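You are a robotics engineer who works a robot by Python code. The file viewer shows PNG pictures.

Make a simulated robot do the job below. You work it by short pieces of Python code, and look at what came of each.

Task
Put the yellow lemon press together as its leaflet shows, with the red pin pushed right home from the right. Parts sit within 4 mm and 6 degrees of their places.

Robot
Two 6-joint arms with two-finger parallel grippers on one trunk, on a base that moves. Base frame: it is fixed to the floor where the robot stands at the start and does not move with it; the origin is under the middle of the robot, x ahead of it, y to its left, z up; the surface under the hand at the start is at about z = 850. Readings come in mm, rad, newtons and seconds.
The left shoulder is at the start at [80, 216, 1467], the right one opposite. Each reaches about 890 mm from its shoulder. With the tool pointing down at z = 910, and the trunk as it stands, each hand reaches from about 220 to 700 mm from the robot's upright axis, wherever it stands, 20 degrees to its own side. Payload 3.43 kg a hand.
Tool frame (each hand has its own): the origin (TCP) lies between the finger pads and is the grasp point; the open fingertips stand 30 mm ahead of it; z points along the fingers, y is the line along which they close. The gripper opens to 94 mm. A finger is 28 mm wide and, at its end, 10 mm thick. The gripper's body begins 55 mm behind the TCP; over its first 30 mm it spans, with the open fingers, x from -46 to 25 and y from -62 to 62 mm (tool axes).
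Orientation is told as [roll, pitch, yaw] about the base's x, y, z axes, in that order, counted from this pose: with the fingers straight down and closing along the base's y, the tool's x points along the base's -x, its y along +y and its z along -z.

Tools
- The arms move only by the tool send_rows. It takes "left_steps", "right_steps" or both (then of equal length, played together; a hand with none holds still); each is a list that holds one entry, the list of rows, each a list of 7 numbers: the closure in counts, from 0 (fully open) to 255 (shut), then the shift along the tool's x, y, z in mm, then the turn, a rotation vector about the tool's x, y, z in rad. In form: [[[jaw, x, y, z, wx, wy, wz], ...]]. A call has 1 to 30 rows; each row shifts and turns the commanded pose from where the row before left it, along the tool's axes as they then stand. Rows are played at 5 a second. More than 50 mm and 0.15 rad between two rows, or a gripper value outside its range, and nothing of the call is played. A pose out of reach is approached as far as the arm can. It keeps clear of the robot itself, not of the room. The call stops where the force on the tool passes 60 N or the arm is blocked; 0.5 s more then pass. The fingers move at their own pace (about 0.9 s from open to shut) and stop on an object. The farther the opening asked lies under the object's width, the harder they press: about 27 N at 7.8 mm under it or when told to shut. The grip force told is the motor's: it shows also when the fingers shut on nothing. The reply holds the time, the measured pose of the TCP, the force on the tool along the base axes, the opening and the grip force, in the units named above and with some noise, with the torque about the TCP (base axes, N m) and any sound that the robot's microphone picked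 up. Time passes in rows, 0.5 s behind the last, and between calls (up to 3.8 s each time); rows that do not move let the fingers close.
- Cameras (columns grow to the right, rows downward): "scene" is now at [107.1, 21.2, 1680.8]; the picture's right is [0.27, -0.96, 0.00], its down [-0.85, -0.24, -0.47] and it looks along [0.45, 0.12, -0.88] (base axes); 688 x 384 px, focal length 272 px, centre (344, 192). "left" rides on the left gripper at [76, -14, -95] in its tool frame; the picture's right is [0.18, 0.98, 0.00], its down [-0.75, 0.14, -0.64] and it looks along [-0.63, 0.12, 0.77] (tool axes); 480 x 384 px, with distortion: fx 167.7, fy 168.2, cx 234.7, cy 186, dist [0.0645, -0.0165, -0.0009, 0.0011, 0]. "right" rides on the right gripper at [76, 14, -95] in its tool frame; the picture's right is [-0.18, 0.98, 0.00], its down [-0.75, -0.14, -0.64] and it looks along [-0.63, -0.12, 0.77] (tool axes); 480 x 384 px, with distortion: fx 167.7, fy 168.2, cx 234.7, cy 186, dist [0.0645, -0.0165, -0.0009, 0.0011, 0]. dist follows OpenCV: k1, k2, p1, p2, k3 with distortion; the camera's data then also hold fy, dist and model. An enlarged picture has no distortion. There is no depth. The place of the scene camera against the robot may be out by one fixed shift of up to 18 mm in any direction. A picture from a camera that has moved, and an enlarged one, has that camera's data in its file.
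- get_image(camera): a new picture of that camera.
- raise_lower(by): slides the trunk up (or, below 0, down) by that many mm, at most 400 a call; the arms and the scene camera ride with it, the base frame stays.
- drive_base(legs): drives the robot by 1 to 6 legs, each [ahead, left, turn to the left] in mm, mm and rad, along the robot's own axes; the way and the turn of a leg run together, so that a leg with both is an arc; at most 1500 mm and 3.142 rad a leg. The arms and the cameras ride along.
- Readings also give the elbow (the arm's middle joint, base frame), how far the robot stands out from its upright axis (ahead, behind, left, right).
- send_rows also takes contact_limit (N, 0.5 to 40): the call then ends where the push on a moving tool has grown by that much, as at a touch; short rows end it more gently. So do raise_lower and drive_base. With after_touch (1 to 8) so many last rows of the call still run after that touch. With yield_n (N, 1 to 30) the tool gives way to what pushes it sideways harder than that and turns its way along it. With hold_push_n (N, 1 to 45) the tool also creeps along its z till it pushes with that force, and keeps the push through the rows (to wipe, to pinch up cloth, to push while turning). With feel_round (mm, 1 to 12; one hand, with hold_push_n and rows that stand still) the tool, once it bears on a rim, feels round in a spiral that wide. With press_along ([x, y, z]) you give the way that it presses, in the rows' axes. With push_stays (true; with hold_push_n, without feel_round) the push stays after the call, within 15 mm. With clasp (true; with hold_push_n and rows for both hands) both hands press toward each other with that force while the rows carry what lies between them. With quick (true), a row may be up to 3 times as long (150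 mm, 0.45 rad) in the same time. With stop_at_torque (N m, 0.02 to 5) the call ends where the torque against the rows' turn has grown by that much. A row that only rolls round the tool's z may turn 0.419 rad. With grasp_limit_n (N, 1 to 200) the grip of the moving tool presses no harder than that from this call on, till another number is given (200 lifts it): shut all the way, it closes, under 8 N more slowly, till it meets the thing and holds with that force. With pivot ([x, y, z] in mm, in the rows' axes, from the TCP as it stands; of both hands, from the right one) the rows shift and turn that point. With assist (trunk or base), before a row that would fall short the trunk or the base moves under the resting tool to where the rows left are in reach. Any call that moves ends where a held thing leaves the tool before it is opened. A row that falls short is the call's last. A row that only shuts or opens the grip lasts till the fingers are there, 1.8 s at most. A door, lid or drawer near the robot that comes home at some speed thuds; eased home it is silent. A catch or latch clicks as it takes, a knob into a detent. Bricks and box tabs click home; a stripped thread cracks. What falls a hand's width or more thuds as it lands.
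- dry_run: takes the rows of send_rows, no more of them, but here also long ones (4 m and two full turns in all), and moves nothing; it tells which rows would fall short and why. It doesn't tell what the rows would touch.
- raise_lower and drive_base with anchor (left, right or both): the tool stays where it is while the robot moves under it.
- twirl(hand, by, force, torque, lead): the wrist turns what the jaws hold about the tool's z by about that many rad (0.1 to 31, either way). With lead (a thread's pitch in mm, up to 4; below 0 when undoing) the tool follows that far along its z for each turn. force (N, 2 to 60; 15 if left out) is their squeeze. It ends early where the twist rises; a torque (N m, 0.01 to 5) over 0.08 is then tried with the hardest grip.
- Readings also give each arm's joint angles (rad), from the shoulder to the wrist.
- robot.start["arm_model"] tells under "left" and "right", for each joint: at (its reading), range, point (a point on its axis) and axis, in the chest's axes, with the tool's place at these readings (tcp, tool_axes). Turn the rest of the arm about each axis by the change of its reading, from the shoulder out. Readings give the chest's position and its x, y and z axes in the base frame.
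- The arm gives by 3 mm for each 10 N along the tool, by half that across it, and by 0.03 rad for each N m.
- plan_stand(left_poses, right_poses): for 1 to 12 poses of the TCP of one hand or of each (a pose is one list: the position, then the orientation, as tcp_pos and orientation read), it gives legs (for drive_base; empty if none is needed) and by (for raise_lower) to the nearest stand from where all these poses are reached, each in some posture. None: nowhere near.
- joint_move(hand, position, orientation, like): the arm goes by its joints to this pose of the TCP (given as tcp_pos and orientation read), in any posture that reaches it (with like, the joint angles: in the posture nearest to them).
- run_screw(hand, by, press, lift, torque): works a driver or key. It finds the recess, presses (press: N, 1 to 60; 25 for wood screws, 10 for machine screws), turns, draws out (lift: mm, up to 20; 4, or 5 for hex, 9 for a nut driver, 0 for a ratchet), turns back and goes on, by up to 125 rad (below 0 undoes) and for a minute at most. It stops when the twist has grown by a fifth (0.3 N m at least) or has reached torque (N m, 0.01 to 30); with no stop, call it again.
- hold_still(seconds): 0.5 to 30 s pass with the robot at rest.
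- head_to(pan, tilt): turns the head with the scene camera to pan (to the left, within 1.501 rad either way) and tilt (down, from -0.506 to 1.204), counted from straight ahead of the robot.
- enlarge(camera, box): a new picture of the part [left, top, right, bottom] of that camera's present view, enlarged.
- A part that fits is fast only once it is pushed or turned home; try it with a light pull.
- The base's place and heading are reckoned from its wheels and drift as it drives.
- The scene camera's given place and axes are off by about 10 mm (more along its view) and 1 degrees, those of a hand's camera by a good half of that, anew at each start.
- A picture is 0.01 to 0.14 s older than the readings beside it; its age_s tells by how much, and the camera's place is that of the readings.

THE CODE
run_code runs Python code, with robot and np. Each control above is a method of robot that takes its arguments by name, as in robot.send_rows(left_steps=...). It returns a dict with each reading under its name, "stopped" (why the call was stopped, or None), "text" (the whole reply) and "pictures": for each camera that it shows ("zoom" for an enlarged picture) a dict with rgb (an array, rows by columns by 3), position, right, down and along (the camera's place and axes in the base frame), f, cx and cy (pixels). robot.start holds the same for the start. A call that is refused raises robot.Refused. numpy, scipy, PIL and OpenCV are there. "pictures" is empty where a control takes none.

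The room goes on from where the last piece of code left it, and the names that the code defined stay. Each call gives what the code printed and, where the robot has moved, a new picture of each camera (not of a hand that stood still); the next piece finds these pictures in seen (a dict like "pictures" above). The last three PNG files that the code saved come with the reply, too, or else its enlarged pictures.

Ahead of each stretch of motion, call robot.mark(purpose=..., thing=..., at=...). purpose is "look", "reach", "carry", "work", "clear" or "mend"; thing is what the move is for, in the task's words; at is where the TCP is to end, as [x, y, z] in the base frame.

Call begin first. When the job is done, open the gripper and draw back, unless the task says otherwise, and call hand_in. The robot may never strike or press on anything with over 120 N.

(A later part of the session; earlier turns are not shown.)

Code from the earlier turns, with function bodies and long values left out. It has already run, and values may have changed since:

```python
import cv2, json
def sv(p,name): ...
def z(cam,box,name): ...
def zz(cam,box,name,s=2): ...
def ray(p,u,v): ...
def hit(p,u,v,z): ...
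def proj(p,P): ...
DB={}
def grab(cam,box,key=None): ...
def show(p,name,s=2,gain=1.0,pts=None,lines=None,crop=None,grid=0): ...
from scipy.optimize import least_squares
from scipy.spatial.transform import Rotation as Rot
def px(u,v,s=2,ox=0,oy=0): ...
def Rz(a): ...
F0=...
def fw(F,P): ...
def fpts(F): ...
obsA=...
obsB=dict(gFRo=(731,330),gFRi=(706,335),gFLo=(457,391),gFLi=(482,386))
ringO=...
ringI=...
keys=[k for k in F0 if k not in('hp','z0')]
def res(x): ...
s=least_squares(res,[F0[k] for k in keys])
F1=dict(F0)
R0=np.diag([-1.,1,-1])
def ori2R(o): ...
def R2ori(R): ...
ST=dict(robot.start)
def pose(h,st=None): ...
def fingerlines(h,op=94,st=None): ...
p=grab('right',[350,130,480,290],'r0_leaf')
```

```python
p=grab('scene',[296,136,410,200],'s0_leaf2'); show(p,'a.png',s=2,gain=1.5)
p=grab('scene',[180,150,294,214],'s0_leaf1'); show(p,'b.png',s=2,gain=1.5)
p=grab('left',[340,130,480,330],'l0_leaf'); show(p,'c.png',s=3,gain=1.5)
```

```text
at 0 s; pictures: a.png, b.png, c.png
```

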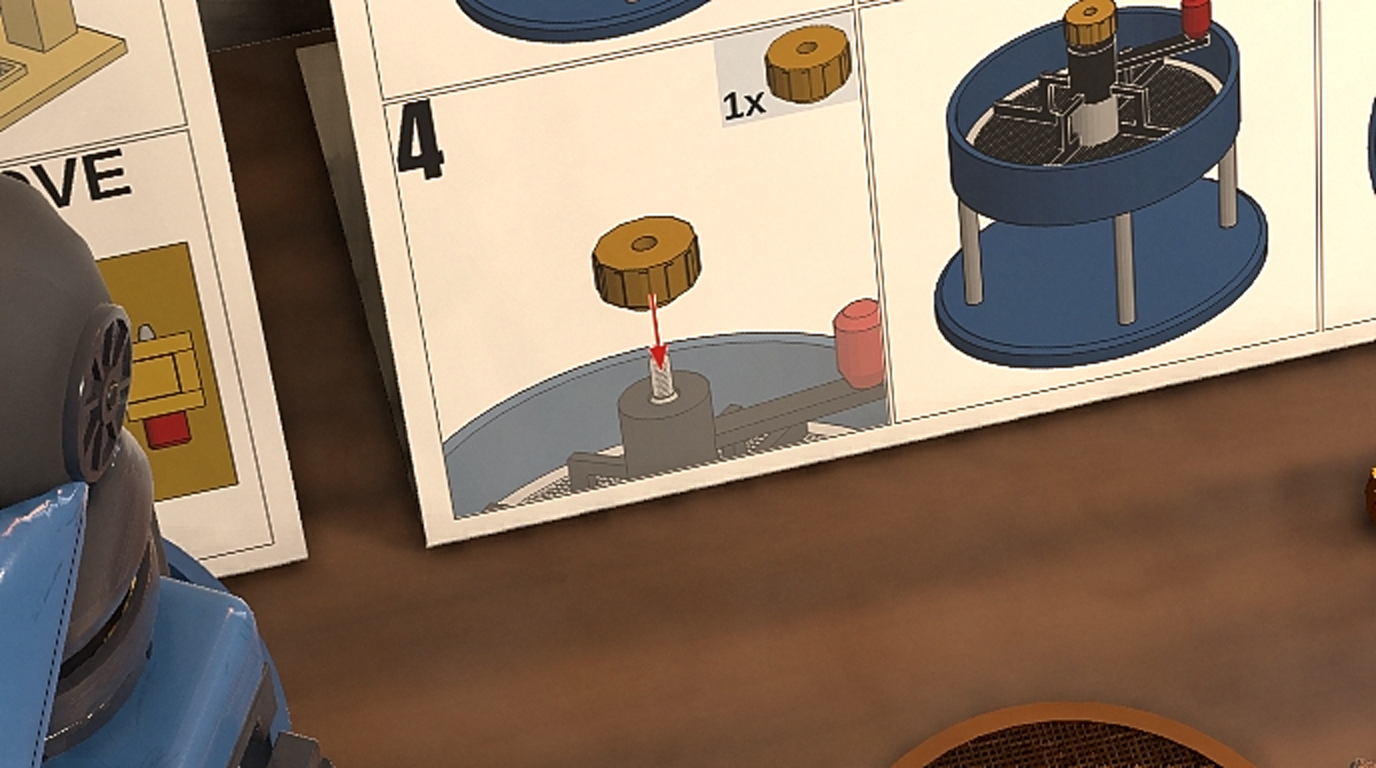

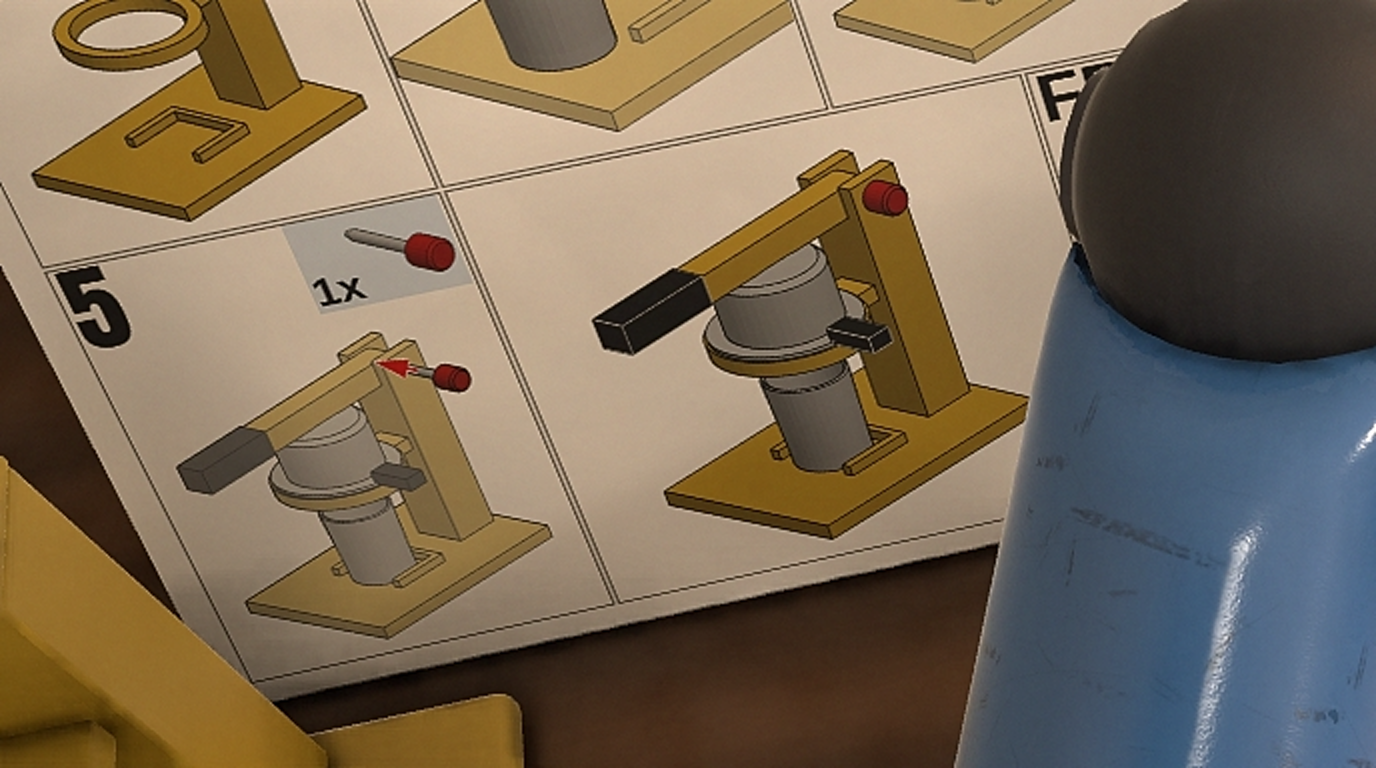

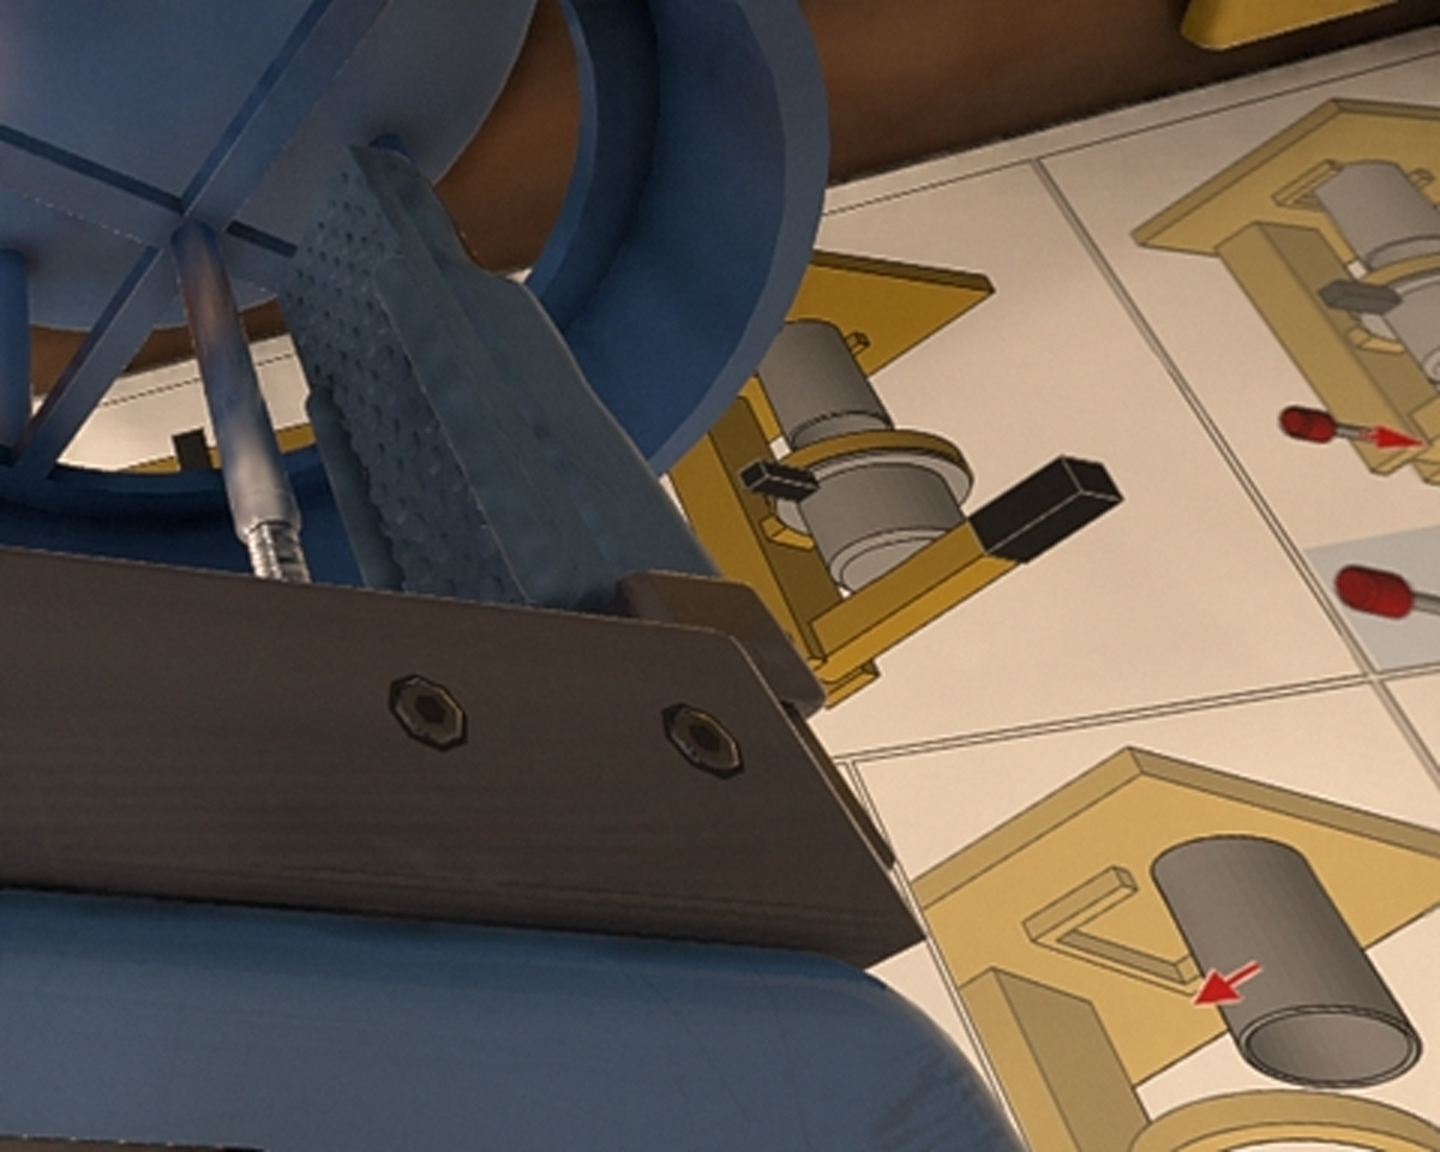

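```python
from scipy.sparse import lil_matrix
def camtool(h):
    sg=1 if h=='left' else -1
    a=np.radians(10.53);t=np.radians(40)
    r=np.array([sg*np.sin(a),np.cos(a),0]);al=np.array([-np.sin(t)*np.cos(a),sg*np.sin(t)*np.sin(a),np.cos(t)]);d=np.cross(al,r)
    return np.array([76,-sg*14.1,-95.]),np.stack([r,d,al],1)
def camR(p):
    M=np.stack([p['right'],p['down'],p['along']],1);U,_,V=np.linalg.svd(M);return U@V
def tool_from_pic(p,h=None):
    h=h or p['cam'];c,Rc=camtool(h);R=camR(p)@Rc.T;return np.array(p['position'])-R@c,R
for h in('left','right'):
    t,R=tool_from_pic(robot.start['pictures'][h],h);print(h,t.round(1),R2ori(R).round(4))
def rv2R(w):
    th=np.sqrt(w[0]*w[0]+w[1]*w[1]+w[2]*w[2]);K=np.array([[0,-w[2],w[1]],[w[2],0,-w[0]],[-w[1],w[0],0]])
    if th<1e-9: return np.eye(3)+K
    return np.eye(3)+np.sin(th)/th*K+(1-np.cos(th))/th**2*K@K
def Rz(a):
    c,s=np.cos(a),np.sin(a);return np.array([[c,-s,0],[s,c,0],[0,0,1]])
PAR={};PRI={};OBS={}
class Acc:
    def __init__(s): s.used=None
    def __getitem__(s,k):
        if s.used is not None: s.used.add(k)
        v=PAR[k]; return v if len(v)>1 else v[0]
V=Acc()
def par(k,v,sig=1e3,reset=False):
    if k in PAR and not reset: return
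    v=np.atleast_1d(np.array(v,float));PAR[k]=v.copy();PRI[k]=(v.copy(),np.ones_like(v)*sig)
par('cleft',np.zeros(6),[4,4,4,.008,.008,.008]);par('cright',np.zeros(6),[4,4,4,.008,.008,.008]);par('cscene',np.zeros(6),[7,7,12,.014,.014,.014]);par('sshift',np.zeros(3),8)
STOP=0;EPOCH=0;HEAD=0.
for k,p in DB.items(): p['stop']=0;p['epoch']=0;p['heading']=0.;p['base']=np.zeros(2)
def ep_tf(e):
    # reported frame of epoch e -> world (epoch 0) : x_w = R (x - c) + c + d
    if e==0: return np.eye(3),np.zeros(3)
    d=V['ep%d'%e];c=EPC[e];R=rv2R([d[4],d[5],d[2]]);return R,c-R@c+np.array([d[0],d[1],d[3]])
EPC={}
def nomcam(p,noise=True):
    if '_R' not in p: p['_R']=camR(p)
    R=p['_R'];o=np.array(p['position'],float)
    if noise:
        k='n_%s_%d'%(p['cam'],p['stop']);par(k,np.zeros(6),[.4,.4,.4,.0012,.0012,.0012])
        n=V[k];o=o+n[:3];R=rv2R(n[3:])@R
    Re,te=ep_tf(p['epoch']);return Re@o+te,Re@R
def cam(p):
    o,R=nomcam(p);c=V['c'+p['cam']];o=o+R@c[:3]
    if p['cam']=='scene': o=o+Rz(p['heading'])@V['sshift']
    return o,R@rv2R(c[3:])
def toolw(p):
    o,R=nomcam(p);c,Rc=CT[p['cam']];Rt=R@Rc.T;return o-Rt@c,Rt
CT={h:camtool(h) for h in('left','right')}
def cp(p):
    if isinstance(p,str): p=DB[p]
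    o,R=cam(p);q=dict(p);q.update(position=o,right=R[:,0],down=R[:,1],along=R[:,2]);return q
def bearing(p,uv):
    if p.get('dist') is not None:
        K=np.array([[p['f'],0,p['cx']],[0,p.get('fy',p['f']),p['cy']],[0,0,1]])
        x,y=cv2.undistortPoints(np.array([[uv]],float),K,np.array(p['dist'],float))[0,0]
    else: x=(uv[0]-p['cx'])/p['f'];y=(uv[1]-p['cy'])/p['f']
    b=np.array([x,y,1]);return b/np.linalg.norm(b)
def sigang(p,w): return (0.0006 if p['cam']=='scene' else 0.0015)*w
def ob_pt(name,key,uv,s,fn,w=1):
    p=DB[key];b=bearing(p,px(*uv,s));e1=np.cross(b,[0,1,0]);e1/=np.linalg.norm(e1);e2=np.cross(b,e1);E=np.stack([e1,e2]);sg=sigang(p,w)
    def f():
        o,R=cam(p);d=R.T@(fn()-o);d/=np.linalg.norm(d);return E@d/sg
    OBS[name+'@'+key]=f
def tri(obs):
    A=np.zeros((3,3));B=np.zeros(3)
    for key,uv,s in obs:
        p=DB[key];o,R=cam(p);d=R@bearing(p,px(*uv,s));M=np.eye(3)-np.outer(d,d);A+=M;B+=M@o
    return np.linalg.solve(A,B)
def lm(name,*obs,w=1):
    if name not in PAR: par(name,tri(obs))
    for key,uv,s in obs: ob_pt(name,key,uv,s,lambda:V[name],w)
def ob_circ(name,key,uvs,s,fn,w=1.5):
    # fn -> centre(3), radius [, R with normal as 3rd column]
    p=DB[key];Bs=np.array([bearing(p,px(*uv,s)) for uv in uvs]);sg=sigang(p,w)
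    def f():
        o,R=cam(p);g=fn();c,r=g[0],g[1];D=Bs@R.T;oc=o-c
        if len(g)>2: D=D@g[2];oc=oc@g[2]
        t=-oc[2]/D[:,2];H=oc+D*t[:,None];rr=np.hypot(H[:,0],H[:,1]);n=H/rr[:,None];T=np.stack([-n[:,1],n[:,0],0*rr],1)
        m=np.cross(D,T);m/=np.linalg.norm(m,axis=1)[:,None]
        return (rr-r)*np.abs((m*n).sum(1))/t/sg
    OBS[name+'@'+key]=f
def ob_line(name,key,uvs,s,fn,w=1.5):
    p=DB[key];Bs=np.array([bearing(p,px(*uv,s)) for uv in uvs]);sg=sigang(p,w)
    def f():
        o,R=cam(p);a,b=fn();n=np.cross(a-o,b-o);n/=np.linalg.norm(n);return (Bs@R.T)@n/sg
    OBS[name+'@'+key]=f
COV={}
def solve(it=8,thr=2.5):
    deps={}
    for n,f in list(OBS.items()):
        f();V.used=set();f();deps[n]=V.used;V.used=None
    ks=list(PAR);off={};N=0
    for k in ks: off[k]=N;N+=len(PAR[k])
    for i in range(it):
        H=np.zeros((N,N));g=np.zeros(N);cost=0
        for k in ks:
            m,sg=PRI[k];sl=np.arange(off[k],off[k]+len(m));H[sl,sl]+=1/sg**2;g[sl]+=(PAR[k]-m)/sg**2
        for n,f in OBS.items():
            r=np.atleast_1d(f());idx=[];J=[]
            for k in deps[n]:
                for j in range(len(PAR[k])):
                    PAR[k][j]+=1e-5;J.append((np.atleast_1d(f())-r)/1e-5);PAR[k][j]-=1e-5;idx.append(off[k]+j)
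            J=np.array(J).T;wt=1/np.maximum(1,np.abs(r)/2) if i>1 else np.ones_like(r)
            H[np.ix_(idx,idx)]+=J.T@(J*wt[:,None]);g[idx]+=J.T@(r*wt);cost+=(r*r*wt).sum()
        dx=-np.linalg.solve(H,g)
        for k in ks: PAR[k]+=dx[off[k]:off[k]+len(PAR[k])]
        if np.abs(dx).max()<0.01: break
    C=np.linalg.inv(H);COV['C']=C;COV['off']=off
    for k in ks: COV[k]=np.sqrt(np.diag(C)[off[k]:off[k]+len(PAR[k])])
    print('cost',round(cost,1),'iters',i+1,'N',N)
    for n,f in OBS.items():
        r=np.atleast_1d(f())
        if np.abs(r).max()>thr: print('  big',n,r.round(1))
def pp(*ks):
    for k in ks: print(k,PAR[k].round(4 if np.abs(PAR[k]).min()<1 else 1),'+-',COV[k].round(3 if COV[k].min()<.1 else 1))
np.set_printoptions(suppress=True,linewidth=160)
# gripper features
par('screw',[25,22,42,-62],10);par('tipw',14,1);par('tipy',47,.3);par('tipz',30,.5)
def scr(i):
    s=V['screw'];return np.array([s[0],[-s[2],-s[1],s[1],s[2]][i],s[3]])
def intool(key,fn):
    def f():
        t,R=toolw(DB[key]);return t+R@fn()
    return f
for key,S,T in(('l0_f',[(107,796),(416,828),(1081,896),(1325,920)],[(391,290),(397,443),(1011,394),(950,535)]),('r0_f',[(106,853),(337,829),(979,762),(1283,730)],[(402,369),(463,497),(1011,259),(1007,420)])):
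    for i,uv in enumerate(S): ob_pt('scr%d'%i,key,uv,3,intool(key,lambda i=i:scr(i)))
    for i,uv in enumerate(T): ob_pt('tip%d'%i,key,uv,3,intool(key,lambda i=i:np.array([V['tipw']*(1,-1,1,-1)[i],V['tipy']*(-1,-1,1,1)[i],V['tipz']])),w=2)
ob_pt('Lscr0','s0_cup',(162,273),2,intool('l0_f',lambda:scr(0)));ob_pt('Lscr1','s0_cup',(75,248),2,intool('l0_f',lambda:scr(1)))
ob_pt('Rscr3','s0_f',(1117,430),2,intool('r0_f',lambda:scr(3)));ob_pt('Rscr2','s0_f',(1186,449),2,intool('r0_f',lambda:scr(2)))
lm('hub',('s0_cup',(1098,299),2),('l0_l',(671,568),3))
lm('nut',('s0_f',(1111,57),2),('l0_l',(714,1030),3),w=2)
lm('f_a',('s0_leaf2',(644,242),2),('r0_leaf',(1072,659),3))
lm('f_b',('s0_leaf2',(806,47),2),('r0_leaf',(951,970),3))
lm('f_c',('s0_leaf2',(454,519),2),('r0_leaf',(1177,210),3))
lm('f_d',('s0_leaf2',(427,546),2),('r0_leaf',(1204,161),3))
lm('p_a',('s0_leaf1',(616,603),2),('l0_leaf',(1036,160),3))
lm('p_b',('s0_leaf1',(440,189),2),('l0_leaf',(1371,677),3))
lm('p_c',('s0_leaf1',(619,130),2),('l0_leaf',(1129,747),3))
lm('p_d',('s0_leaf1',(628,354),2),('l0_leaf',(1064,455),3))
lm('p_e',('s0_leaf1',(664,492),2),('l0_leaf',(995,291),3))
lm('p_f',('s0_leaf1',(388,638),2),('l0_leaf',(1331,99),3))
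par('z0',850,4)
par('cup',[430,70,920]);par('cupR',27);par('cupRi',24);par('cupRb',26)
cupO=lambda:(V['cup'],V['cupR']);cupI=lambda:(V['cup'],V['cupRi']);cupB=lambda:(np.array([*V['cup'][:2],V['z0']]),V['cupRb'])
ob_circ('cupI','s0_cup',[(544,390),(643,298),(742,390),(643,482)],2,cupI)
ob_circ('cupO','s0_cup',[(532,390),(643,288),(754,390),(643,493)],2,cupO)
ob_circ('cupI','l0_cup',[(170,375),(285,289),(420,610),(540,460)],2,cupI)
ob_circ('cupO','l0_cup',[(143,370),(270,263),(415,626),(571,470)],2,cupO)
ob_circ('cupO','r0_cup',[(1047,670),(1180,789),(1435,175),(1435,699)],3,cupO)
ob_circ('cupB','s0_cup',[(640,580),(570,553),(710,553)],2,cupB,w=3)
ob_circ('cupB','l0_cup',[(525,127),(724,310),(650,180)],2,cupB,w=2)
ob_circ('cupB','r0_cup',[(638,540),(790,268),(900,195)],3,cupB,w=2)
par('svz',853);par('svR',65);par('svRi',59)
svO=lambda:(np.array([*V['hub'][:2],V['svz']]),V['svR']);svI=lambda:(np.array([*V['hub'][:2],V['svz']]),V['svRi'])
ob_circ('svO','s0_f',[(629,415),(832,235),(855,629),(700,572)],2,svO)
ob_circ('svO','l0_l',[(293,275),(525,101),(900,769),(480,580)],3,svO)
ob_circ('svO','r0_f',[(834,330),(1010,503),(1381,180),(960,85)],3,svO)
# strainer
par('str',[300,370,875]);par('strR',48);par('strH',30);par('strtop',910)
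sO=lambda:(V['str'],V['strR']);sH=lambda:(V['str'],V['strH'])
ob_circ('sH','s0_str',[(471,363),(442,359),(411,362),(380,373),(352,390),(329,414),(311,441),(302,470),(299,500),(306,528),(320,553),(341,572),(368,585),(398,589),(431,585)],2,sH)
ob_circ('sH','l0_str',[(704,83),(681,48),(644,28),(596,26),(541,42),(484,74),(430,119),(385,172),(349,228),(325,284),(315,335),(317,379),(330,414),(353,439),(385,452),(424,454),(467,443),(514,421)],2,sH)
ob_circ('sO','s0_str',[(226,510),(388,663),(460,292)],2,sO)
ob_circ('sO','l0_str',[(208,380),(350,553),(852,30)],2,sO)
stop_=lambda:np.array([*V['str'][:2],V['strtop']])
ob_pt('stop','s0_str',(373,425),2,stop_);ob_pt('stop','l0_str',(675,272),2,stop_)
lm('hBL',('s0_str',(355,184),2),('l0_str',(494,676),2),w=3)
lm('hBR',('s0_str',(417,174),2),('l0_str',(410,698),2),w=3)
# frame
for k in F1:
    if k not in('z0',): par('F'+k,F1[k],{'hp':2}.get(k,1e3))
class FF:
    def __getitem__(s,k): return V['z0'] if k=='z0' else V['F'+k]
FP=dict(rFR=('xf','-w','H'),rFL=('xf','-wi','H'),rBR=('xb','-w','H'),rBL=('xb','-wi','H'),lFR=('xf','wi','H'),lFL=('xf','w','H'),lBR=('xb','wi','H'),lBL=('xb','w','H'),hRo=('xh','-w','zh'),hLi=('xh','wi','zh'),hRi=('xh','-wi','zh'),hLo=('xh','w','zh'),flFR=('xf','-w','zf'),flBR=('xb','-w','zf'),flFL=('xf','w','zf'),flFLi=('xf','wi','zf'),flFRi=('xf','-wi','zf'),cFR=('xf','-w','hp'),cBR=('xb','-w','hp'),cFL=('xf','w','hp'),gBR=('xg','-go','hg'),gBL=('xg','go','hg'),gFRo=('xgf','-go','hg'),gFRi=('xgf','-gi','hg'),gFLo=('xgf','go','hg'),gFLi=('xgf','gi','hg'))
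def fv(k): return k if not isinstance(k,str) else (-V['F'+k[1:]] if k[0]=='-' else V['F'+k])
def FW(*P):
    return Rz(V['Fyaw'])@np.array([fv(k) for k in P],float)+np.array([V['Fox'],V['Foy'],V['z0']])
def ob_frame(key,s,ob,w=1):
    for n,uv in ob.items(): ob_pt(n,key,uv,s,lambda n=n:FW(*FP[n]),w)
ob_frame('s0_frameA',2,obsA);ob_frame('s0_frameB',2,obsB)
rgO=lambda:(FW(0,0,'zr'),V['FRo']);rgI=lambda:(FW(0,0,'zr'),V['FRi'])
for key in('s0_frameA','s0_frameB'):
    ob_circ('rgO',key,[q for k,q in ringO if k==key],2,rgO);ob_circ('rgI',key,[q for k,q in ringI if k==key],2,rgI)
solve(12)
pp('cleft','cright','cscene','sshift','screw','tipw','z0','svz','cup','cupR','cupRi','cupRb','str','strR','strH','strtop','hBL','hBR',*['F'+k for k in F1 if k!='z0'],'p_a','p_b','f_d','f_b')
```

```text
left [392.4 240.4 998.4] [-0.0018  0.0006 -0.0002]
right [ 450.6  -92.1 1001.4] [ 0.0006  0.0012 -0.0011]
cost 37.0 iters 5 N 124
cleft [ 0.2688  1.2274  3.1475  0.0061 -0.004   0.0017] +- [0.233 0.524 0.983 0.003 0.002 0.001]
cright [ 0.1062  4.2678  1.4701 -0.0052 -0.0139 -0.0031] +- [0.244 0.531 0.988 0.003 0.002 0.001]
cscene [-1.5247 -5.9887  8.8452  0.0077 -0.0199 -0.0193] +- [5.329 5.322 6.816 0.002 0.003 0.002]
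sshift [7.9062 4.2499 0.1816] +- [5.6 5.4 6.4]
screw [ 23.3  21.7  39.5 -62.1] +- [0.6 0.2 0.3 0.9]
tipw [13.5] +- [0.2]
z0 [850.4] +- [2.5]
svz [853.6] +- [1.7]
cup [430.6 113.9 918.7] +- [0.7 0.5 1.2]
cupR [27.7] +- [0.2]
cupRi [24.5] +- [0.2]
cupRb [26.2] +- [1.1]
str [295.8 394.4 866.9] +- [0.8 1.2 1.8]
strR [49.6] +- [0.4]
strH [30.8] +- [0.2]
strtop [903.7] +- [1.7]
hBL [361.1 442.6 876.6] +- [1.8 4.4 5.6]
hBR [369.1 428.6 875.6] +- [2.  4.6 6.1]
Fox [237.2] +- [1.2]
Foy [536.1] +- [2.5]
Fyaw [0.5369] +- [0.005]
Fw [21.1] +- [0.2]
Fxf [67.] +- [0.7]
Fxb [106.1] +- [0.8]
FH [198.4] +- [1.8]
Fwi [11.7] +- [0.3]
Fxh [84.7] +- [0.9]
Fzh [185.1] +- [2.]
Fzf [172.9] +- [1.8]
Fzr [119.7] +- [2.1]
FRo [51.8] +- [0.4]
FRi [40.8] +- [0.4]
Fgi [27.6] +- [0.5]
Fgo [33.7] +- [0.4]
Fxg [32.6] +- [0.7]
Fxgf [-19.4] +- [0.6]
Fhg [17.3] +- [2.3]
Fhp [12.] +- [2.]
p_a [403.6 519.8 859.1] +- [1.3 2.5 2.5]
p_b [459.9 553.9 971.6] +- [1.2 2.1 1.6]
f_d [572.  220.1 855.5] +- [1.5 1.2 2.2]
f_b [691.8 144.1 967.1] +- [1.9 0.9 1.9]
at 0 s; pictures: none, as the robot has not moved
```

```python
for k in list(PRI):
    if k.startswith('n_'): PRI[k]=(PRI[k][0],np.array([.7,.7,.7,.0012,.0012,.0012]))
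def nomcam(p,noise=True):
    if '_R' not in p: p['_R']=camR(p)
    R=p['_R'];o=np.array(p['position'],float)
    if noise:
        k='n_%s_%d'%(p['cam'],p['stop']);par(k,np.zeros(6),[.7,.7,.7,.0012,.0012,.0012])
        n=V[k];o=o+n[:3];R=rv2R(n[3:])@R
    Re,te=ep_tf(p['epoch']);return Re@o+te,Re@R
def grab(cam,box,key=None):
    r=robot.enlarge(camera=cam,box=[int(b) for b in box]); p=dict(r['pictures']['zoom']); p.update(cam=cam,stop=STOP,epoch=EPOCH,heading=HEAD)
    if key: DB[key]=p
    return p
def full(cam,key=None):
    r=robot.get_image(camera=cam); p=dict(r['pictures'][cam]); p.update(cam=cam,stop=STOP,epoch=EPOCH,heading=HEAD)
    if key: DB[key]=p
    return p
solve()
PSI=0.535;RT=Rz(PSI)
def T(P): return np.array(P)@RT      # world -> table (a,l,z)
def W(P): return np.array(P,float)@RT.T
s0=cp(full('scene','s0'));full('left','l0');full('right','r0')
for n,(u,v) in dict(edgeL=(290,277),edgeM=(420,243),edgeR=(600,198),edgeRR=(686,176),pinblock=(513,159),lever=(518,190),lf1=(203,208),lf2=(321,182),lf3=(332,181),lf4=(441,158),lf5=(504,147),wallcorner=(168,178),backR=(490,108),redFL=(563,190),redBL=(537,155)).items():
    print(n,T(hit(s0,u,v,850)).round())
for q in[(345,10),(310,590)]: print('tableend',T(hit(cp('s0_frameA'),*px(*q),850)).round())
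for q in[(322,695),(910,560)]: print('plate',T(hit(cp('s0_frameB'),*px(*q),856)).round())
print('plate',T(hit(cp('s0_frameA'),*px(995,357),860)).round())
for zz_ in(950,960,970,980):
    H=np.array([hit(cp('l0_f'),*px(*q,3),zz_) for q in[(423,520),(540,728),(1000,57),(1433,380),(1290,682),(640,150)]])
    A=np.c_[2*H[:,:2],np.ones(len(H))];x=np.linalg.lstsq(A,(H[:,:2]**2).sum(1),rcond=None)[0];print(zz_,T([*x[:2],0]).round(),np.sqrt(x[2]+x[0]**2+x[1]**2).round())
H=np.array([hit(cp('s0_cup'),*px(*q,2),852) for q in[(384,360),(20,717),(250,630),(345,225)]])
A=np.c_[2*H[:,:2],np.ones(len(H))];x=np.linalg.lstsq(A,(H[:,:2]**2).sum(1),rcond=None)[0];print('base',T([*x[:2],0]).round(),np.sqrt(x[2]+x[0]**2+x[1]**2).round())
print('leg',T(hit(s0,477,252,0)).round(),T(hit(cp('r0_f'),*px(378,287,3),0)).round())
p=grab('scene',[470,138,584,202],'s0_lev'); show(p,'a.png',s=2,gain=1.4)
p=grab('scene',[250,240,520,384],'s0_base'); show(p,'b.png',s=2,gain=1.4)
p=grab('right',[0,250,130,384],'r0_lev'); show(p,'c.png',s=2,gain=1.2)
```

```text
cost 35.5 iters 2 N 124
edgeL [317.  86. 850.]
edgeM [ 322. -324.  850.]
edgeR [ 324. -969.  850.]
edgeRR [  327. -1317.   850.]
pinblock [ 539. -769.  850.]
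lever [ 419. -718.  850.]
lf1 [611. 337. 850.]
lf2 [614. -67. 850.]
lf3 [ 608. -106.  850.]
lf4 [ 607. -516.  850.]
lf5 [ 597. -765.  850.]
wallcorner [762. 459. 850.]
backR [ 791. -811.  850.]
redFL [ 381. -867.  850.]
redBL [ 534. -864.  850.]
tableend [759. 458. 850.]
tableend [570. 456. 850.]
plate [393. 410. 856.]
plate [392. 269. 856.]
plate [590. 270. 860.]
950 [521.  31.   0.] 99.0
960 [512.  31.   0.] 92.0
970 [503.  31.   0.] 85.0
980 [494.  31.   0.] 78.0
base [498.  31.   0.] 95.0
leg [ 390. -940.    0.] [ 362. -896.    0.]
at 0 s; pictures: a.png, b.png, c.png
```

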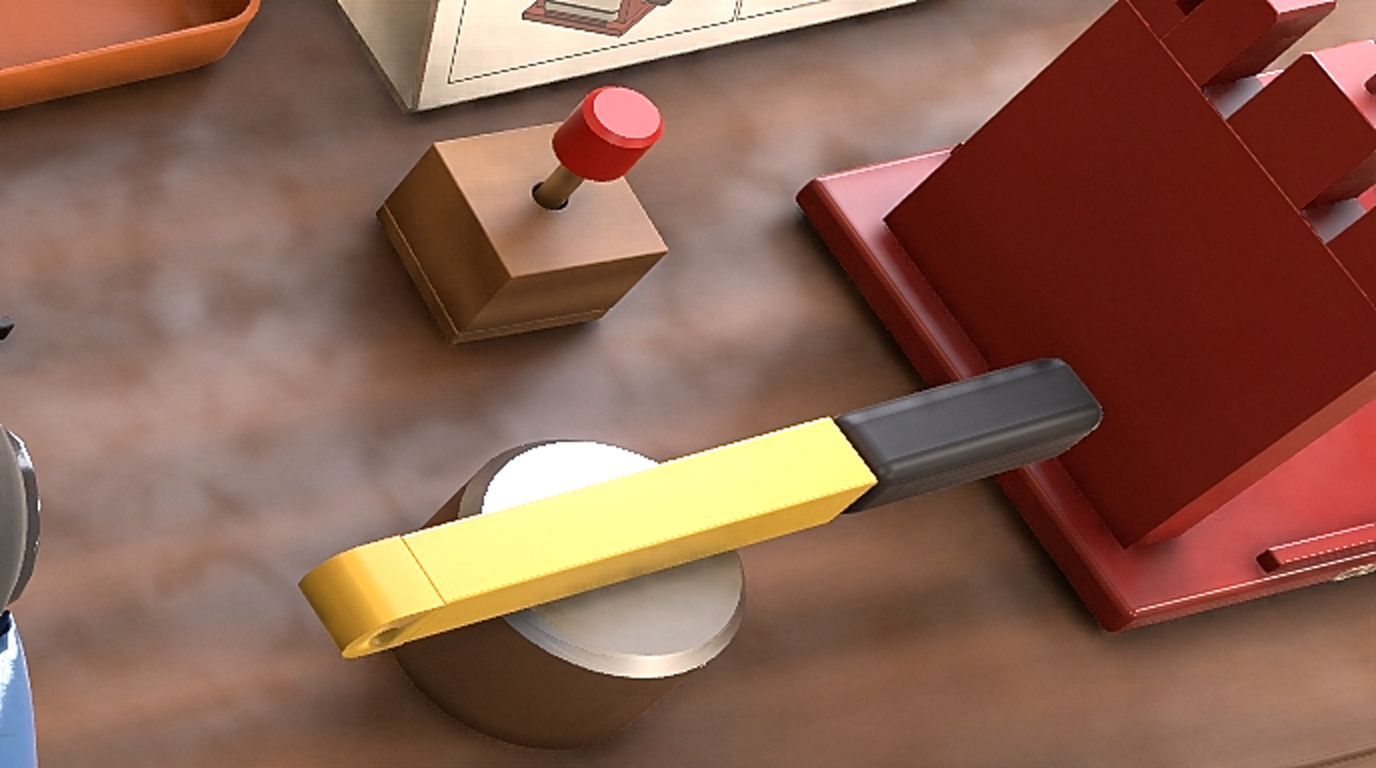

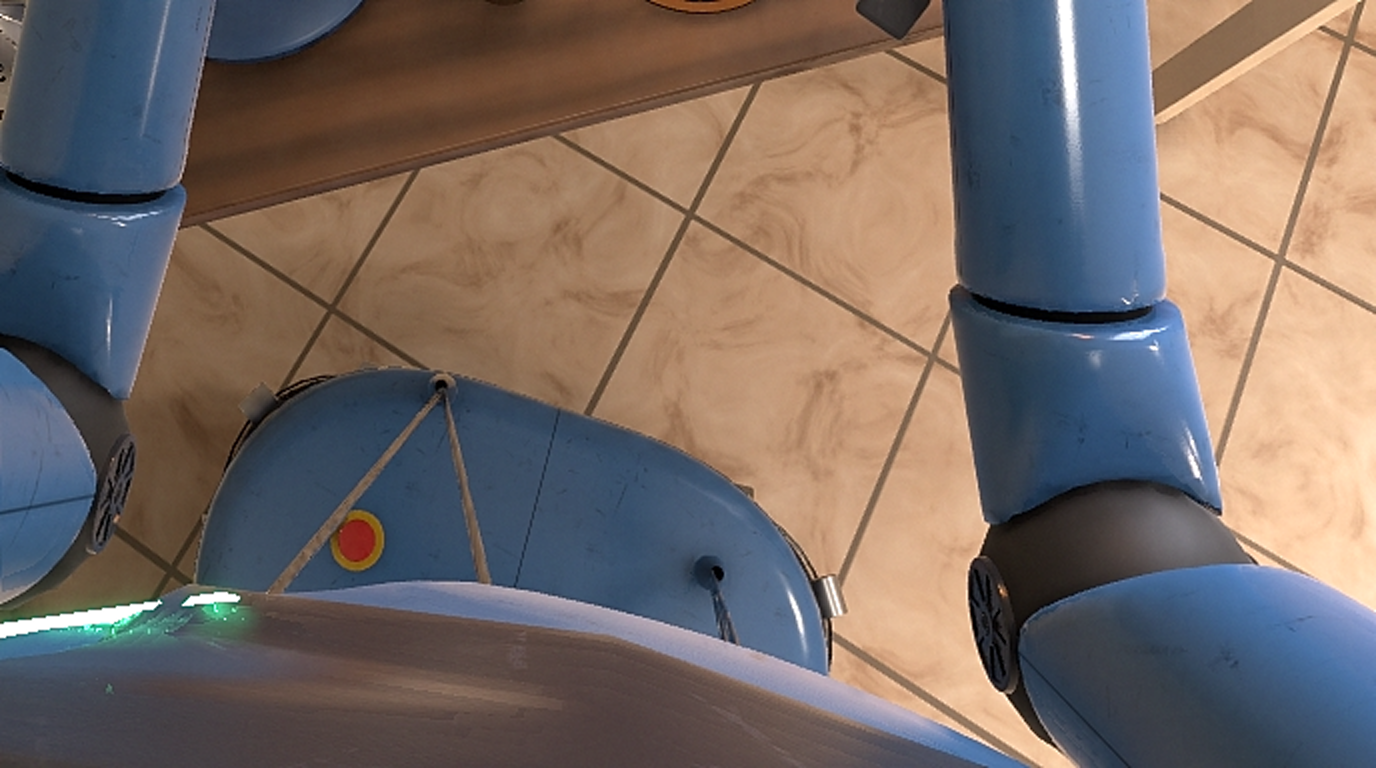

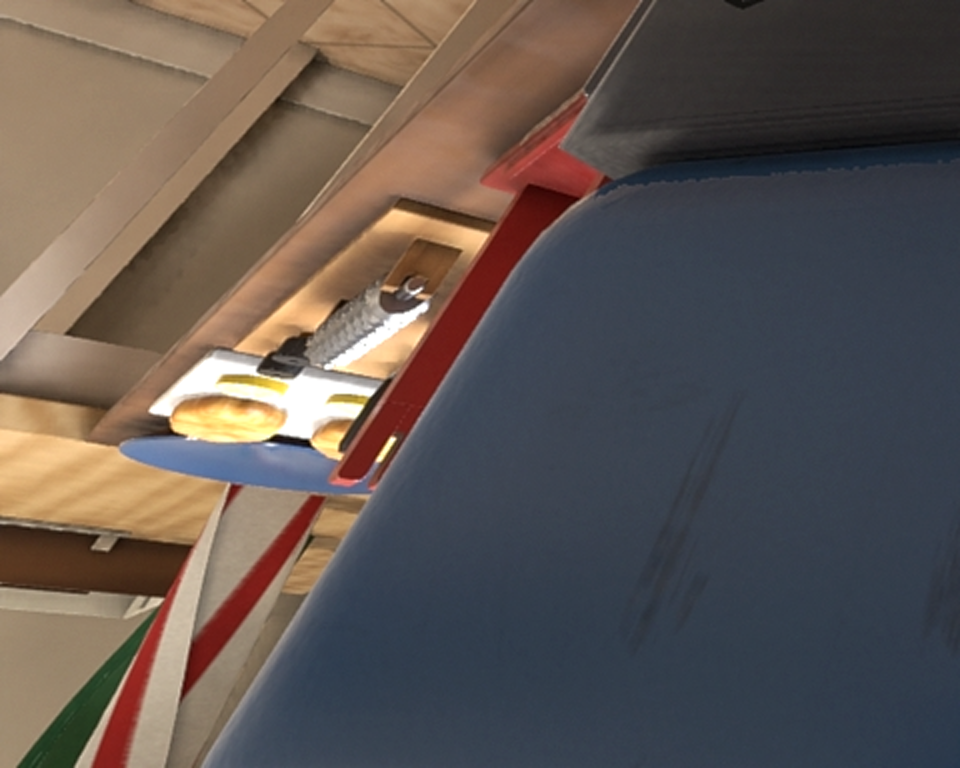

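```python
AM=robot.start['arm_model']
JI=[0,1,3,4,5,6]
def fk(h,q,full=False):
    m=AM[h];R=np.eye(3);t=np.zeros(3);P=[];A=[]
    for i in JI:
        ax=np.array(m['axis'][i]);ax=ax/np.linalg.norm(ax);p=np.array(m['point'][i]);P.append(R@p+t);A.append(R@ax)
        Ri=rv2R(ax*(q[i]-m['at'][i]));t=t+R@(p-Ri@p);R=R@Ri
    M=np.array(m['tool_axes']).T
    out=(R@np.array(m['tcp'])+t,R@M)
    return out+(np.array(P),np.array(A)) if full else out
def chest(st=None):
    st=st or ST;return np.array(st['chest position'],float),np.array(st['chest axes'],float).T
def ik(h,t,R,q0,ch=None):
    c,C=ch or chest();t=C.T@(t-c);R=C.T@R;q=np.array(q0,float)
    for it in range(60):
        tt,RR,P,A=fk(h,q,True);e=np.r_[(t-tt)/300,Rot.from_matrix(R@RR.T).as_rotvec()]
        if np.abs(e).max()<1e-4: break
        J=np.r_[np.cross(A,tt-P).T/300,A.T];d=J.T@np.linalg.solve(J@J.T+1e-4*np.eye(6),e);d*=min(1,.3/np.abs(d).max());q[JI]+=d
    return q,np.abs(e).max()
def margin(h,q):
    r=np.array(AM[h]['range'])[JI];return np.minimum(q[JI]-r[:,0],r[:,1]-q[JI])
def toolR(yaw,tilt,roll=0):
    # table yaw (deg); tilt from straight down toward 'ahead' (deg); roll about tool z
    return RT@Rz(np.radians(yaw))@rv2R([0,-np.radians(tilt),0])@R0@Rz(np.radians(roll))
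def spline(wps,step=35,rstep=0.13,ease=True,n=None):
    # wps: list of (t,R); smooth curve through them
    from scipy.interpolate import PchipInterpolator,CubicSpline
    from scipy.spatial.transform import RotationSpline
    P=np.array([w[0] for w in wps]);Rs=Rot.from_matrix([w[1] for w in wps])
    d=[max(np.linalg.norm(P[i+1]-P[i])/step,(Rs[i].inv()*Rs[i+1]).magnitude()/rstep,1e-3) for i in range(len(P)-1)]
    s=np.r_[0,np.cumsum(d)];fp=PchipInterpolator(s,T(P));fr=RotationSpline(s,Rs)
    u=np.linspace(0,s[-1],600);pp_=fp(u);rr=fr(u)
    dd=np.maximum(np.linalg.norm(np.diff(pp_,axis=0),axis=1)/step,(rr[:-1].inv()*rr[1:]).magnitude()/rstep)+1e-9;L=np.r_[0,np.cumsum(dd)]
    N=n or int(np.ceil(L[-1]+(1.4 if ease else 0)))
    w=np.ones(N)
    if ease and N>=4: w[0]=.5;w[-1]=.35;w[-2]=.75
    uu=np.interp(np.cumsum(w)/w.sum()*L[-1],L,u)
    return [(W(fp(x)),fr(x).as_matrix()) for x in uu]
def follow(h,path,q0=None,ch=None,verbose=True):
    q=np.array(q0 if q0 is not None else ST[h+'_joint angles'],float);Q=[];E=0
    for t,R in path:
        q,e=ik(h,t,R,q,ch);Q.append(q.copy());E=max(E,e)
    Q=np.array(Q);M=np.array([margin(h,q) for q in Q]).min(0)
    if verbose: print('n',len(path),'err',round(E,4),'margins',M.round(2),'maxdq',np.abs(np.diff(Q,axis=0)).max(0).round(2) if len(Q)>1 else '','end',Q[-1].round(2),'min|j5|',np.abs(Q[:,5]).min().round(2))
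    return Q
def allsol(h,t,R,ch=None):
    out=[]
    for j4 in(-2,0,2):
      for j5 in(-1,1):
        for j6 in(-2,0,2):
            q,e=ik(h,t,R,[0,0,0,1.2,j4,j5,j6],ch);q=(q+np.pi)%(2*np.pi)-np.pi
            if e<1e-3 and margin(h,q).min()>-.3 and not any(np.abs(q-o).max()<.05 for o in out): out.append(q)
    return out
cupT=T(V['cup']);ringT=T(FW(0,0,0));print(cupT,ringT)
for nm,c,yaws in(('pick',[*cupT[:2],893],(-35,-20,0)),('place',[*ringT[:2],905],(0,20,45,60))):
    for y in yaws:
        R=toolR(y,72,180);t=W(c)-R[:,2]*12
        for q in allsol('left',t,R): print(nm,y,q.round(2),margin('left',q).min().round(2))
```

```text
[ 428.42290604 -121.58065586  918.8147806 ] [477.53626798 340.33724328 850.44313732]
pick -35 [-0.54 -0.41  0.    1.57 -1.69 -0.44 -1.29] 0.75
pick -35 [-0.54 -0.41  0.    1.57  1.45  0.44  1.85] 0.75
pick -20 [-0.76 -0.32  0.    1.52 -1.46 -0.89 -1.34] 0.83
pick -20 [-0.76 -0.32  0.    1.52  1.68  0.89  1.8 ] 0.83
pick 0 [-0.87 -0.15  0.    1.37 -1.32 -1.32 -1.28] 0.69
pick 0 [-0.87 -0.15  0.    1.37  1.82  1.32  1.86] 0.69
place 0 [ 1.67 -0.3   0.    1.54  1.38 -1.07  1.36] 0.2
place 0 [ 1.67 -0.3   0.    1.54 -1.76  1.07 -1.78] 0.2
place 20 [ 1.41 -0.44  0.    1.63  1.6  -0.5   1.37] 0.46
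place 20 [ 1.41 -0.44  0.    1.63 -1.55  0.5  -1.78] 0.46
place 45 [ 0.85 -0.44  0.    1.64 -1.62 -0.45 -1.36] 0.71
place 45 [ 0.85 -0.44  0.    1.64  1.52  0.45  1.79] 0.71
place 60 [ 0.62 -0.35  0.    1.58 -1.43 -0.91 -1.38] 0.8
place 60 [ 0.62 -0.35  0.    1.58  1.71  0.91  1.77] 0.8
at 0 s; pictures: none, as the robot has not moved
```

```python
def boxpts(x0,x1,y0,y1,z0,z1,d=9):
    g=[np.linspace(a,b,max(2,int(abs(b-a)/d)+1)) for a,b in((x0,x1),(y0,y1),(z0,z1))]
    G=np.stack(np.meshgrid(*g,indexing='ij'),-1);m=np.zeros(G.shape[:3],bool);m[[0,-1]]=1;m[:,[0,-1]]=1;m[:,:,[0,-1]]=1;return G[m]
def gpts(h,op):
    sg=-1 if h=='left' else 1;o=op/2
    fing=np.vstack([boxpts(-14,14,s*o,s*(o+10),8,30) for s in(1,-1)]+[boxpts(-16,16,s*o,s*(o+17),-55,8) for s in(1,-1)])
    body=np.vstack([boxpts(-46,25,-62,62,-85,-55),boxpts(-46,35,-55,55,-135,-85)])
    camb=np.vstack([boxpts(68,104,sg*16-17,sg*16+17,-125,-89),boxpts(30,90,sg*10-10,sg*10+10,-145,-115)])
    return dict(fing=fing,body=body,cam=camb)
def sd_box(P,lo,hi):
    c=(np.array(lo)+hi)/2;e=(np.array(hi)-lo)/2;q=np.abs(P-c)-e;return np.linalg.norm(np.maximum(q,0),axis=1)+np.minimum(q.max(1),0)
def sd_cyl(P,c,r,z0,z1,ri=None):
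    rr=np.hypot(P[:,0]-c[0],P[:,1]-c[1]);dr=rr-r if ri is None else np.abs(rr-(r+ri)/2)-(r-ri)/2
    q=np.c_[dr,np.abs(P[:,2]-(z0+z1)/2)-(z1-z0)/2];return np.linalg.norm(np.maximum(q,0),axis=1)+np.minimum(q.max(1),0)
def sd_leaf(P,l0,l1,a0=608,L=290):
    d=P-[a0,0,850];u=d[:,0]*.5+d[:,2]*.866;n=d[:,0]*.866-d[:,2]*.5;return sd_box(np.c_[n,P[:,1],u],[0,l0,0],[10,l1,L])
OB=dict(table=lambda P:sd_box(P,[320,-2000,800],[790,457,850]),wall=lambda P:457-P[:,1],back=lambda P:780-P[:,0],
 sifter=lambda P:np.minimum(sd_cyl(P,(498,31),84,850,977,70),np.minimum(sd_cyl(P,(498,31),84,850,955),sd_cyl(P,(498,31),95,850,860))),post=lambda P:sd_cyl(P,(498,31),5,850,1020),
 cup=lambda P:sd_cyl(P,cupT,28,850,919),strainer=lambda P:np.minimum(np.minimum(sd_cyl(P,(455.5,188),50,850,867),sd_box(P,[500,180,860],[537,196,877])),np.minimum(sd_cyl(P,(455.5,188),26,850,888),sd_cyl(P,(455.5,188),18,850,904))),
 plate=lambda P:sd_box(P,[392,270,850],[592,410,862]),guide=lambda P:sd_box(P,[458,306,850],[511,374,868]),ring=lambda P:sd_cyl(P,ringT,52,957,971,40),col=lambda P:sd_box(P,[544,319,850],[584,362,1049]),
 sieve=lambda P:np.minimum(sd_cyl(P,T(V['hub']),67,850,854),sd_cyl(P,T(V['hub']),13,850,885)),
 leaf1=lambda P:sd_leaf(P,-67,337),leaf2=lambda P:sd_leaf(P,-516,-106),leaf3=lambda P:sd_leaf(P,-1180,-765,597),red=lambda P:sd_box(P,[381,-1100,850],[534,-867,1000]))
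def clear(h,path,op,Q=None,held=None,skip=(),ch=None,top=6,ep=None):
    G=gpts(h,op);res={}
    Re,te=ep_tf(EPOCH if ep is None else ep)
    if held is not None: G['held']=held
    c,C=ch or chest()
    for i,(t,R) in enumerate(path):
        parts={k:(T((g@R.T+t)@Re.T+te),0) for k,g in G.items()}
        parts['wrist']=(T((np.array([[0,0,z_] for z_ in(-160,-180,-205)])@R.T+t)@Re.T+te),48)
        if Q is not None:
            P=fk(h,Q[i],True)[2]@C.T+c;parts['fore']=(T(np.linspace(P[2],P[4],10)@Re.T+te),48)
        for k,(P,r) in parts.items():
            for n,f in OB.items():
                if n in skip or (k,n) in skip: continue
                d=f(P).min()-r
                if d<res.get((k,n),(1e9,))[0]: res[(k,n)]=(d,i)
    print([(k,round(float(v[0]),1),v[1]) for k,v in sorted(res.items(),key=lambda kv:kv[1][0])[:top]])
def jaw(op): return float(np.clip(255*(1-op/94),0,255))
def rows(start,path,j):
    t0,R0_=start;out=[];js=np.ones(len(path))*j
    for (t,R),jj in zip(path,js):
        out.append([float(jj),*map(float,R0_.T@(t-t0)),*map(float,Rot.from_matrix(R0_.T@R).as_rotvec())]);t0,R0_=t,R
    return out
def fused(h):
    t1,R1=pose(h);t2,R2=tool_from_pic(robot.get_image(camera=h)['pictures'][h],h)
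    return (t1+t2)/2,Rot.from_matrix([R1,R2]).mean().as_matrix()
CMD={h:fused(h) for h in('left','right')}
def wfk(h,q,ch=None):
    c,C=ch or chest();t,R=fk(h,q);U,_,Vt=np.linalg.svd(C@R);return C@t+c,U@Vt
Rg=toolR(-25,72,180);tg=W([*cupT[:2],893])-Rg[:,2]*10
hd=W([np.cos(np.radians(-25)),np.sin(np.radians(-25)),0])
tpre=tg-hd*25+[0,0,55]
qpre,_=ik('left',tpre+[0,0,50],Rg,[-.7,-.35,0,1.55,-1.5,-.7,-1.3])
t0,R0l=CMD['left'];t1=t0+W([-45,10,70]);R1=toolR(-30.6,6)
q1,_=ik('left',t1,R1,ST['left_joint angles'])
wps=[(t0,R0l),(t1,R1)]+[wfk('left',q1+(qpre-q1)*s) for s in(.3,.6,.85)]+[(tpre,Rg)]
for w in wps: print(T(w[0]).round())
path=spline(wps);Q=follow('left',path);clear('left',path,94,Q,top=8)
rw=rows(CMD['left'],path,0);print(len(rw));print(robot.dry_run(left_steps=[rw])['text'])
```

```text
[461.   7. 999.]
[ 416.   17. 1069.]
[ 440.    3. 1024.]
[ 452.  -25. 1009.]
[ 432.  -73. 1007.]
[ 397. -107.  951.]
n 28 err 0.0 margins [ 1.07  0.69  0.15  1.51 -0.13  1.47] maxdq [0.05 0.04 0.   0.13 0.08 0.09 0.09] end [-0.79 -0.45  0.    1.79 -1.36 -0.86 -1.53] min|j5| 0.86
[(('fing', 'sifter'), -7.4, 15), (('fing', 'post'), 0.3, 8), (('fing', 'cup'), 22.2, 27), (('body', 'sifter'), 44.9, 24), (('body', 'post'), 48.7, 0), (('body', 'cup'), 71.3, 27), (('body', 'table'), 74.3, 27), (('fing', 'table'), 78.5, 27)]
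28
left hand would fall short: row 1, 2, 3 (row 1: joint 5 at its end (1 is at the shoulder); short by 14.0 mm and 0.0 rad; another posture of the arm reaches the last pose; with assist the robot looks for a place from which the rows are in reach)
at 0 s; pictures: scene
```

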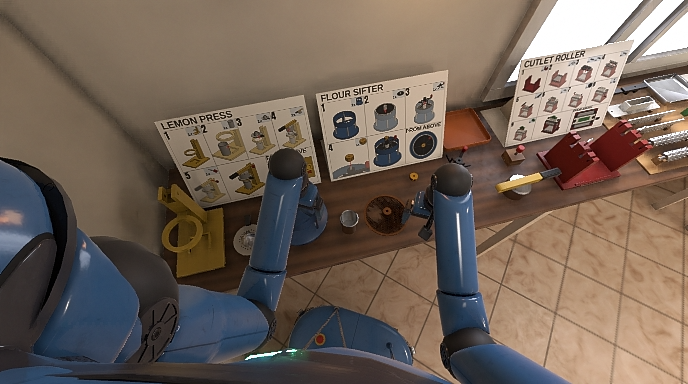

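```python
t1=W([425,16,1030]);R1=toolR(-30.6,16,0)
q1,_=ik('left',t1,R1,ST['left_joint angles'])
oris=[wfk('left',q1+(qpre-q1)*s)[1] for s in(.25,.55,.82)]
wps=[(t0,R0l),(t1,R1),(W([412,-5,1058]),oris[0]),(W([405,-55,1055]),oris[1]),(W([398,-98,1010]),oris[2]),(tpre,Rg)]
path=spline(wps,rstep=.14);Q=follow('left',path);clear('left',path,94,Q,top=8);print(Q[::2].round(2))
rw=rows(CMD['left'],path,0);print(len(rw));print(robot.dry_run(left_steps=[rw])['text'])
```

```text
n 26 err 0.0001 margins [1.02 0.7  0.11 1.51 0.04 1.48] maxdq [0.08 0.12 0.   0.15 0.08 0.13 0.08] end [-0.79 -0.45  0.    1.79 -1.36 -0.86 -1.53] min|j5| 0.86
[(('fing', 'sifter'), 6.8, 0), (('fing', 'post'), 10.1, 0), (('fing', 'cup'), 22.2, 25), (('body', 'post'), 44.4, 0), (('body', 'sifter'), 49.3, 25), (('body', 'cup'), 71.3, 25), (('body', 'table'), 74.3, 25), (('fing', 'table'), 78.5, 25)]
[[ 0.08 -0.13  0.    2.17  0.01 -1.97 -0.07]
 [ 0.05 -0.35  0.    2.41  0.   -1.73 -0.08]
 [-0.1  -0.37  0.    2.46 -0.15 -1.71 -0.21]
 [-0.25 -0.34  0.    2.45 -0.3  -1.77 -0.37]
 [-0.38 -0.32  0.    2.41 -0.45 -1.78 -0.53]
 [-0.51 -0.32  0.    2.37 -0.58 -1.74 -0.68]
 [-0.62 -0.33  0.    2.32 -0.7  -1.67 -0.83]
 [-0.71 -0.35  0.    2.28 -0.79 -1.59 -0.98]
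 [-0.78 -0.37  0.    2.2  -0.88 -1.49 -1.12]
 [-0.83 -0.38  0.    2.11 -0.97 -1.37 -1.25]
 [-0.85 -0.41  0.    2.02 -1.07 -1.23 -1.37]
 [-0.84 -0.44  0.    1.92 -1.19 -1.07 -1.46]
 [-0.81 -0.45  0.    1.81 -1.32 -0.9  -1.52]]
26
every row is in reach
at 0 s; pictures: scene
```

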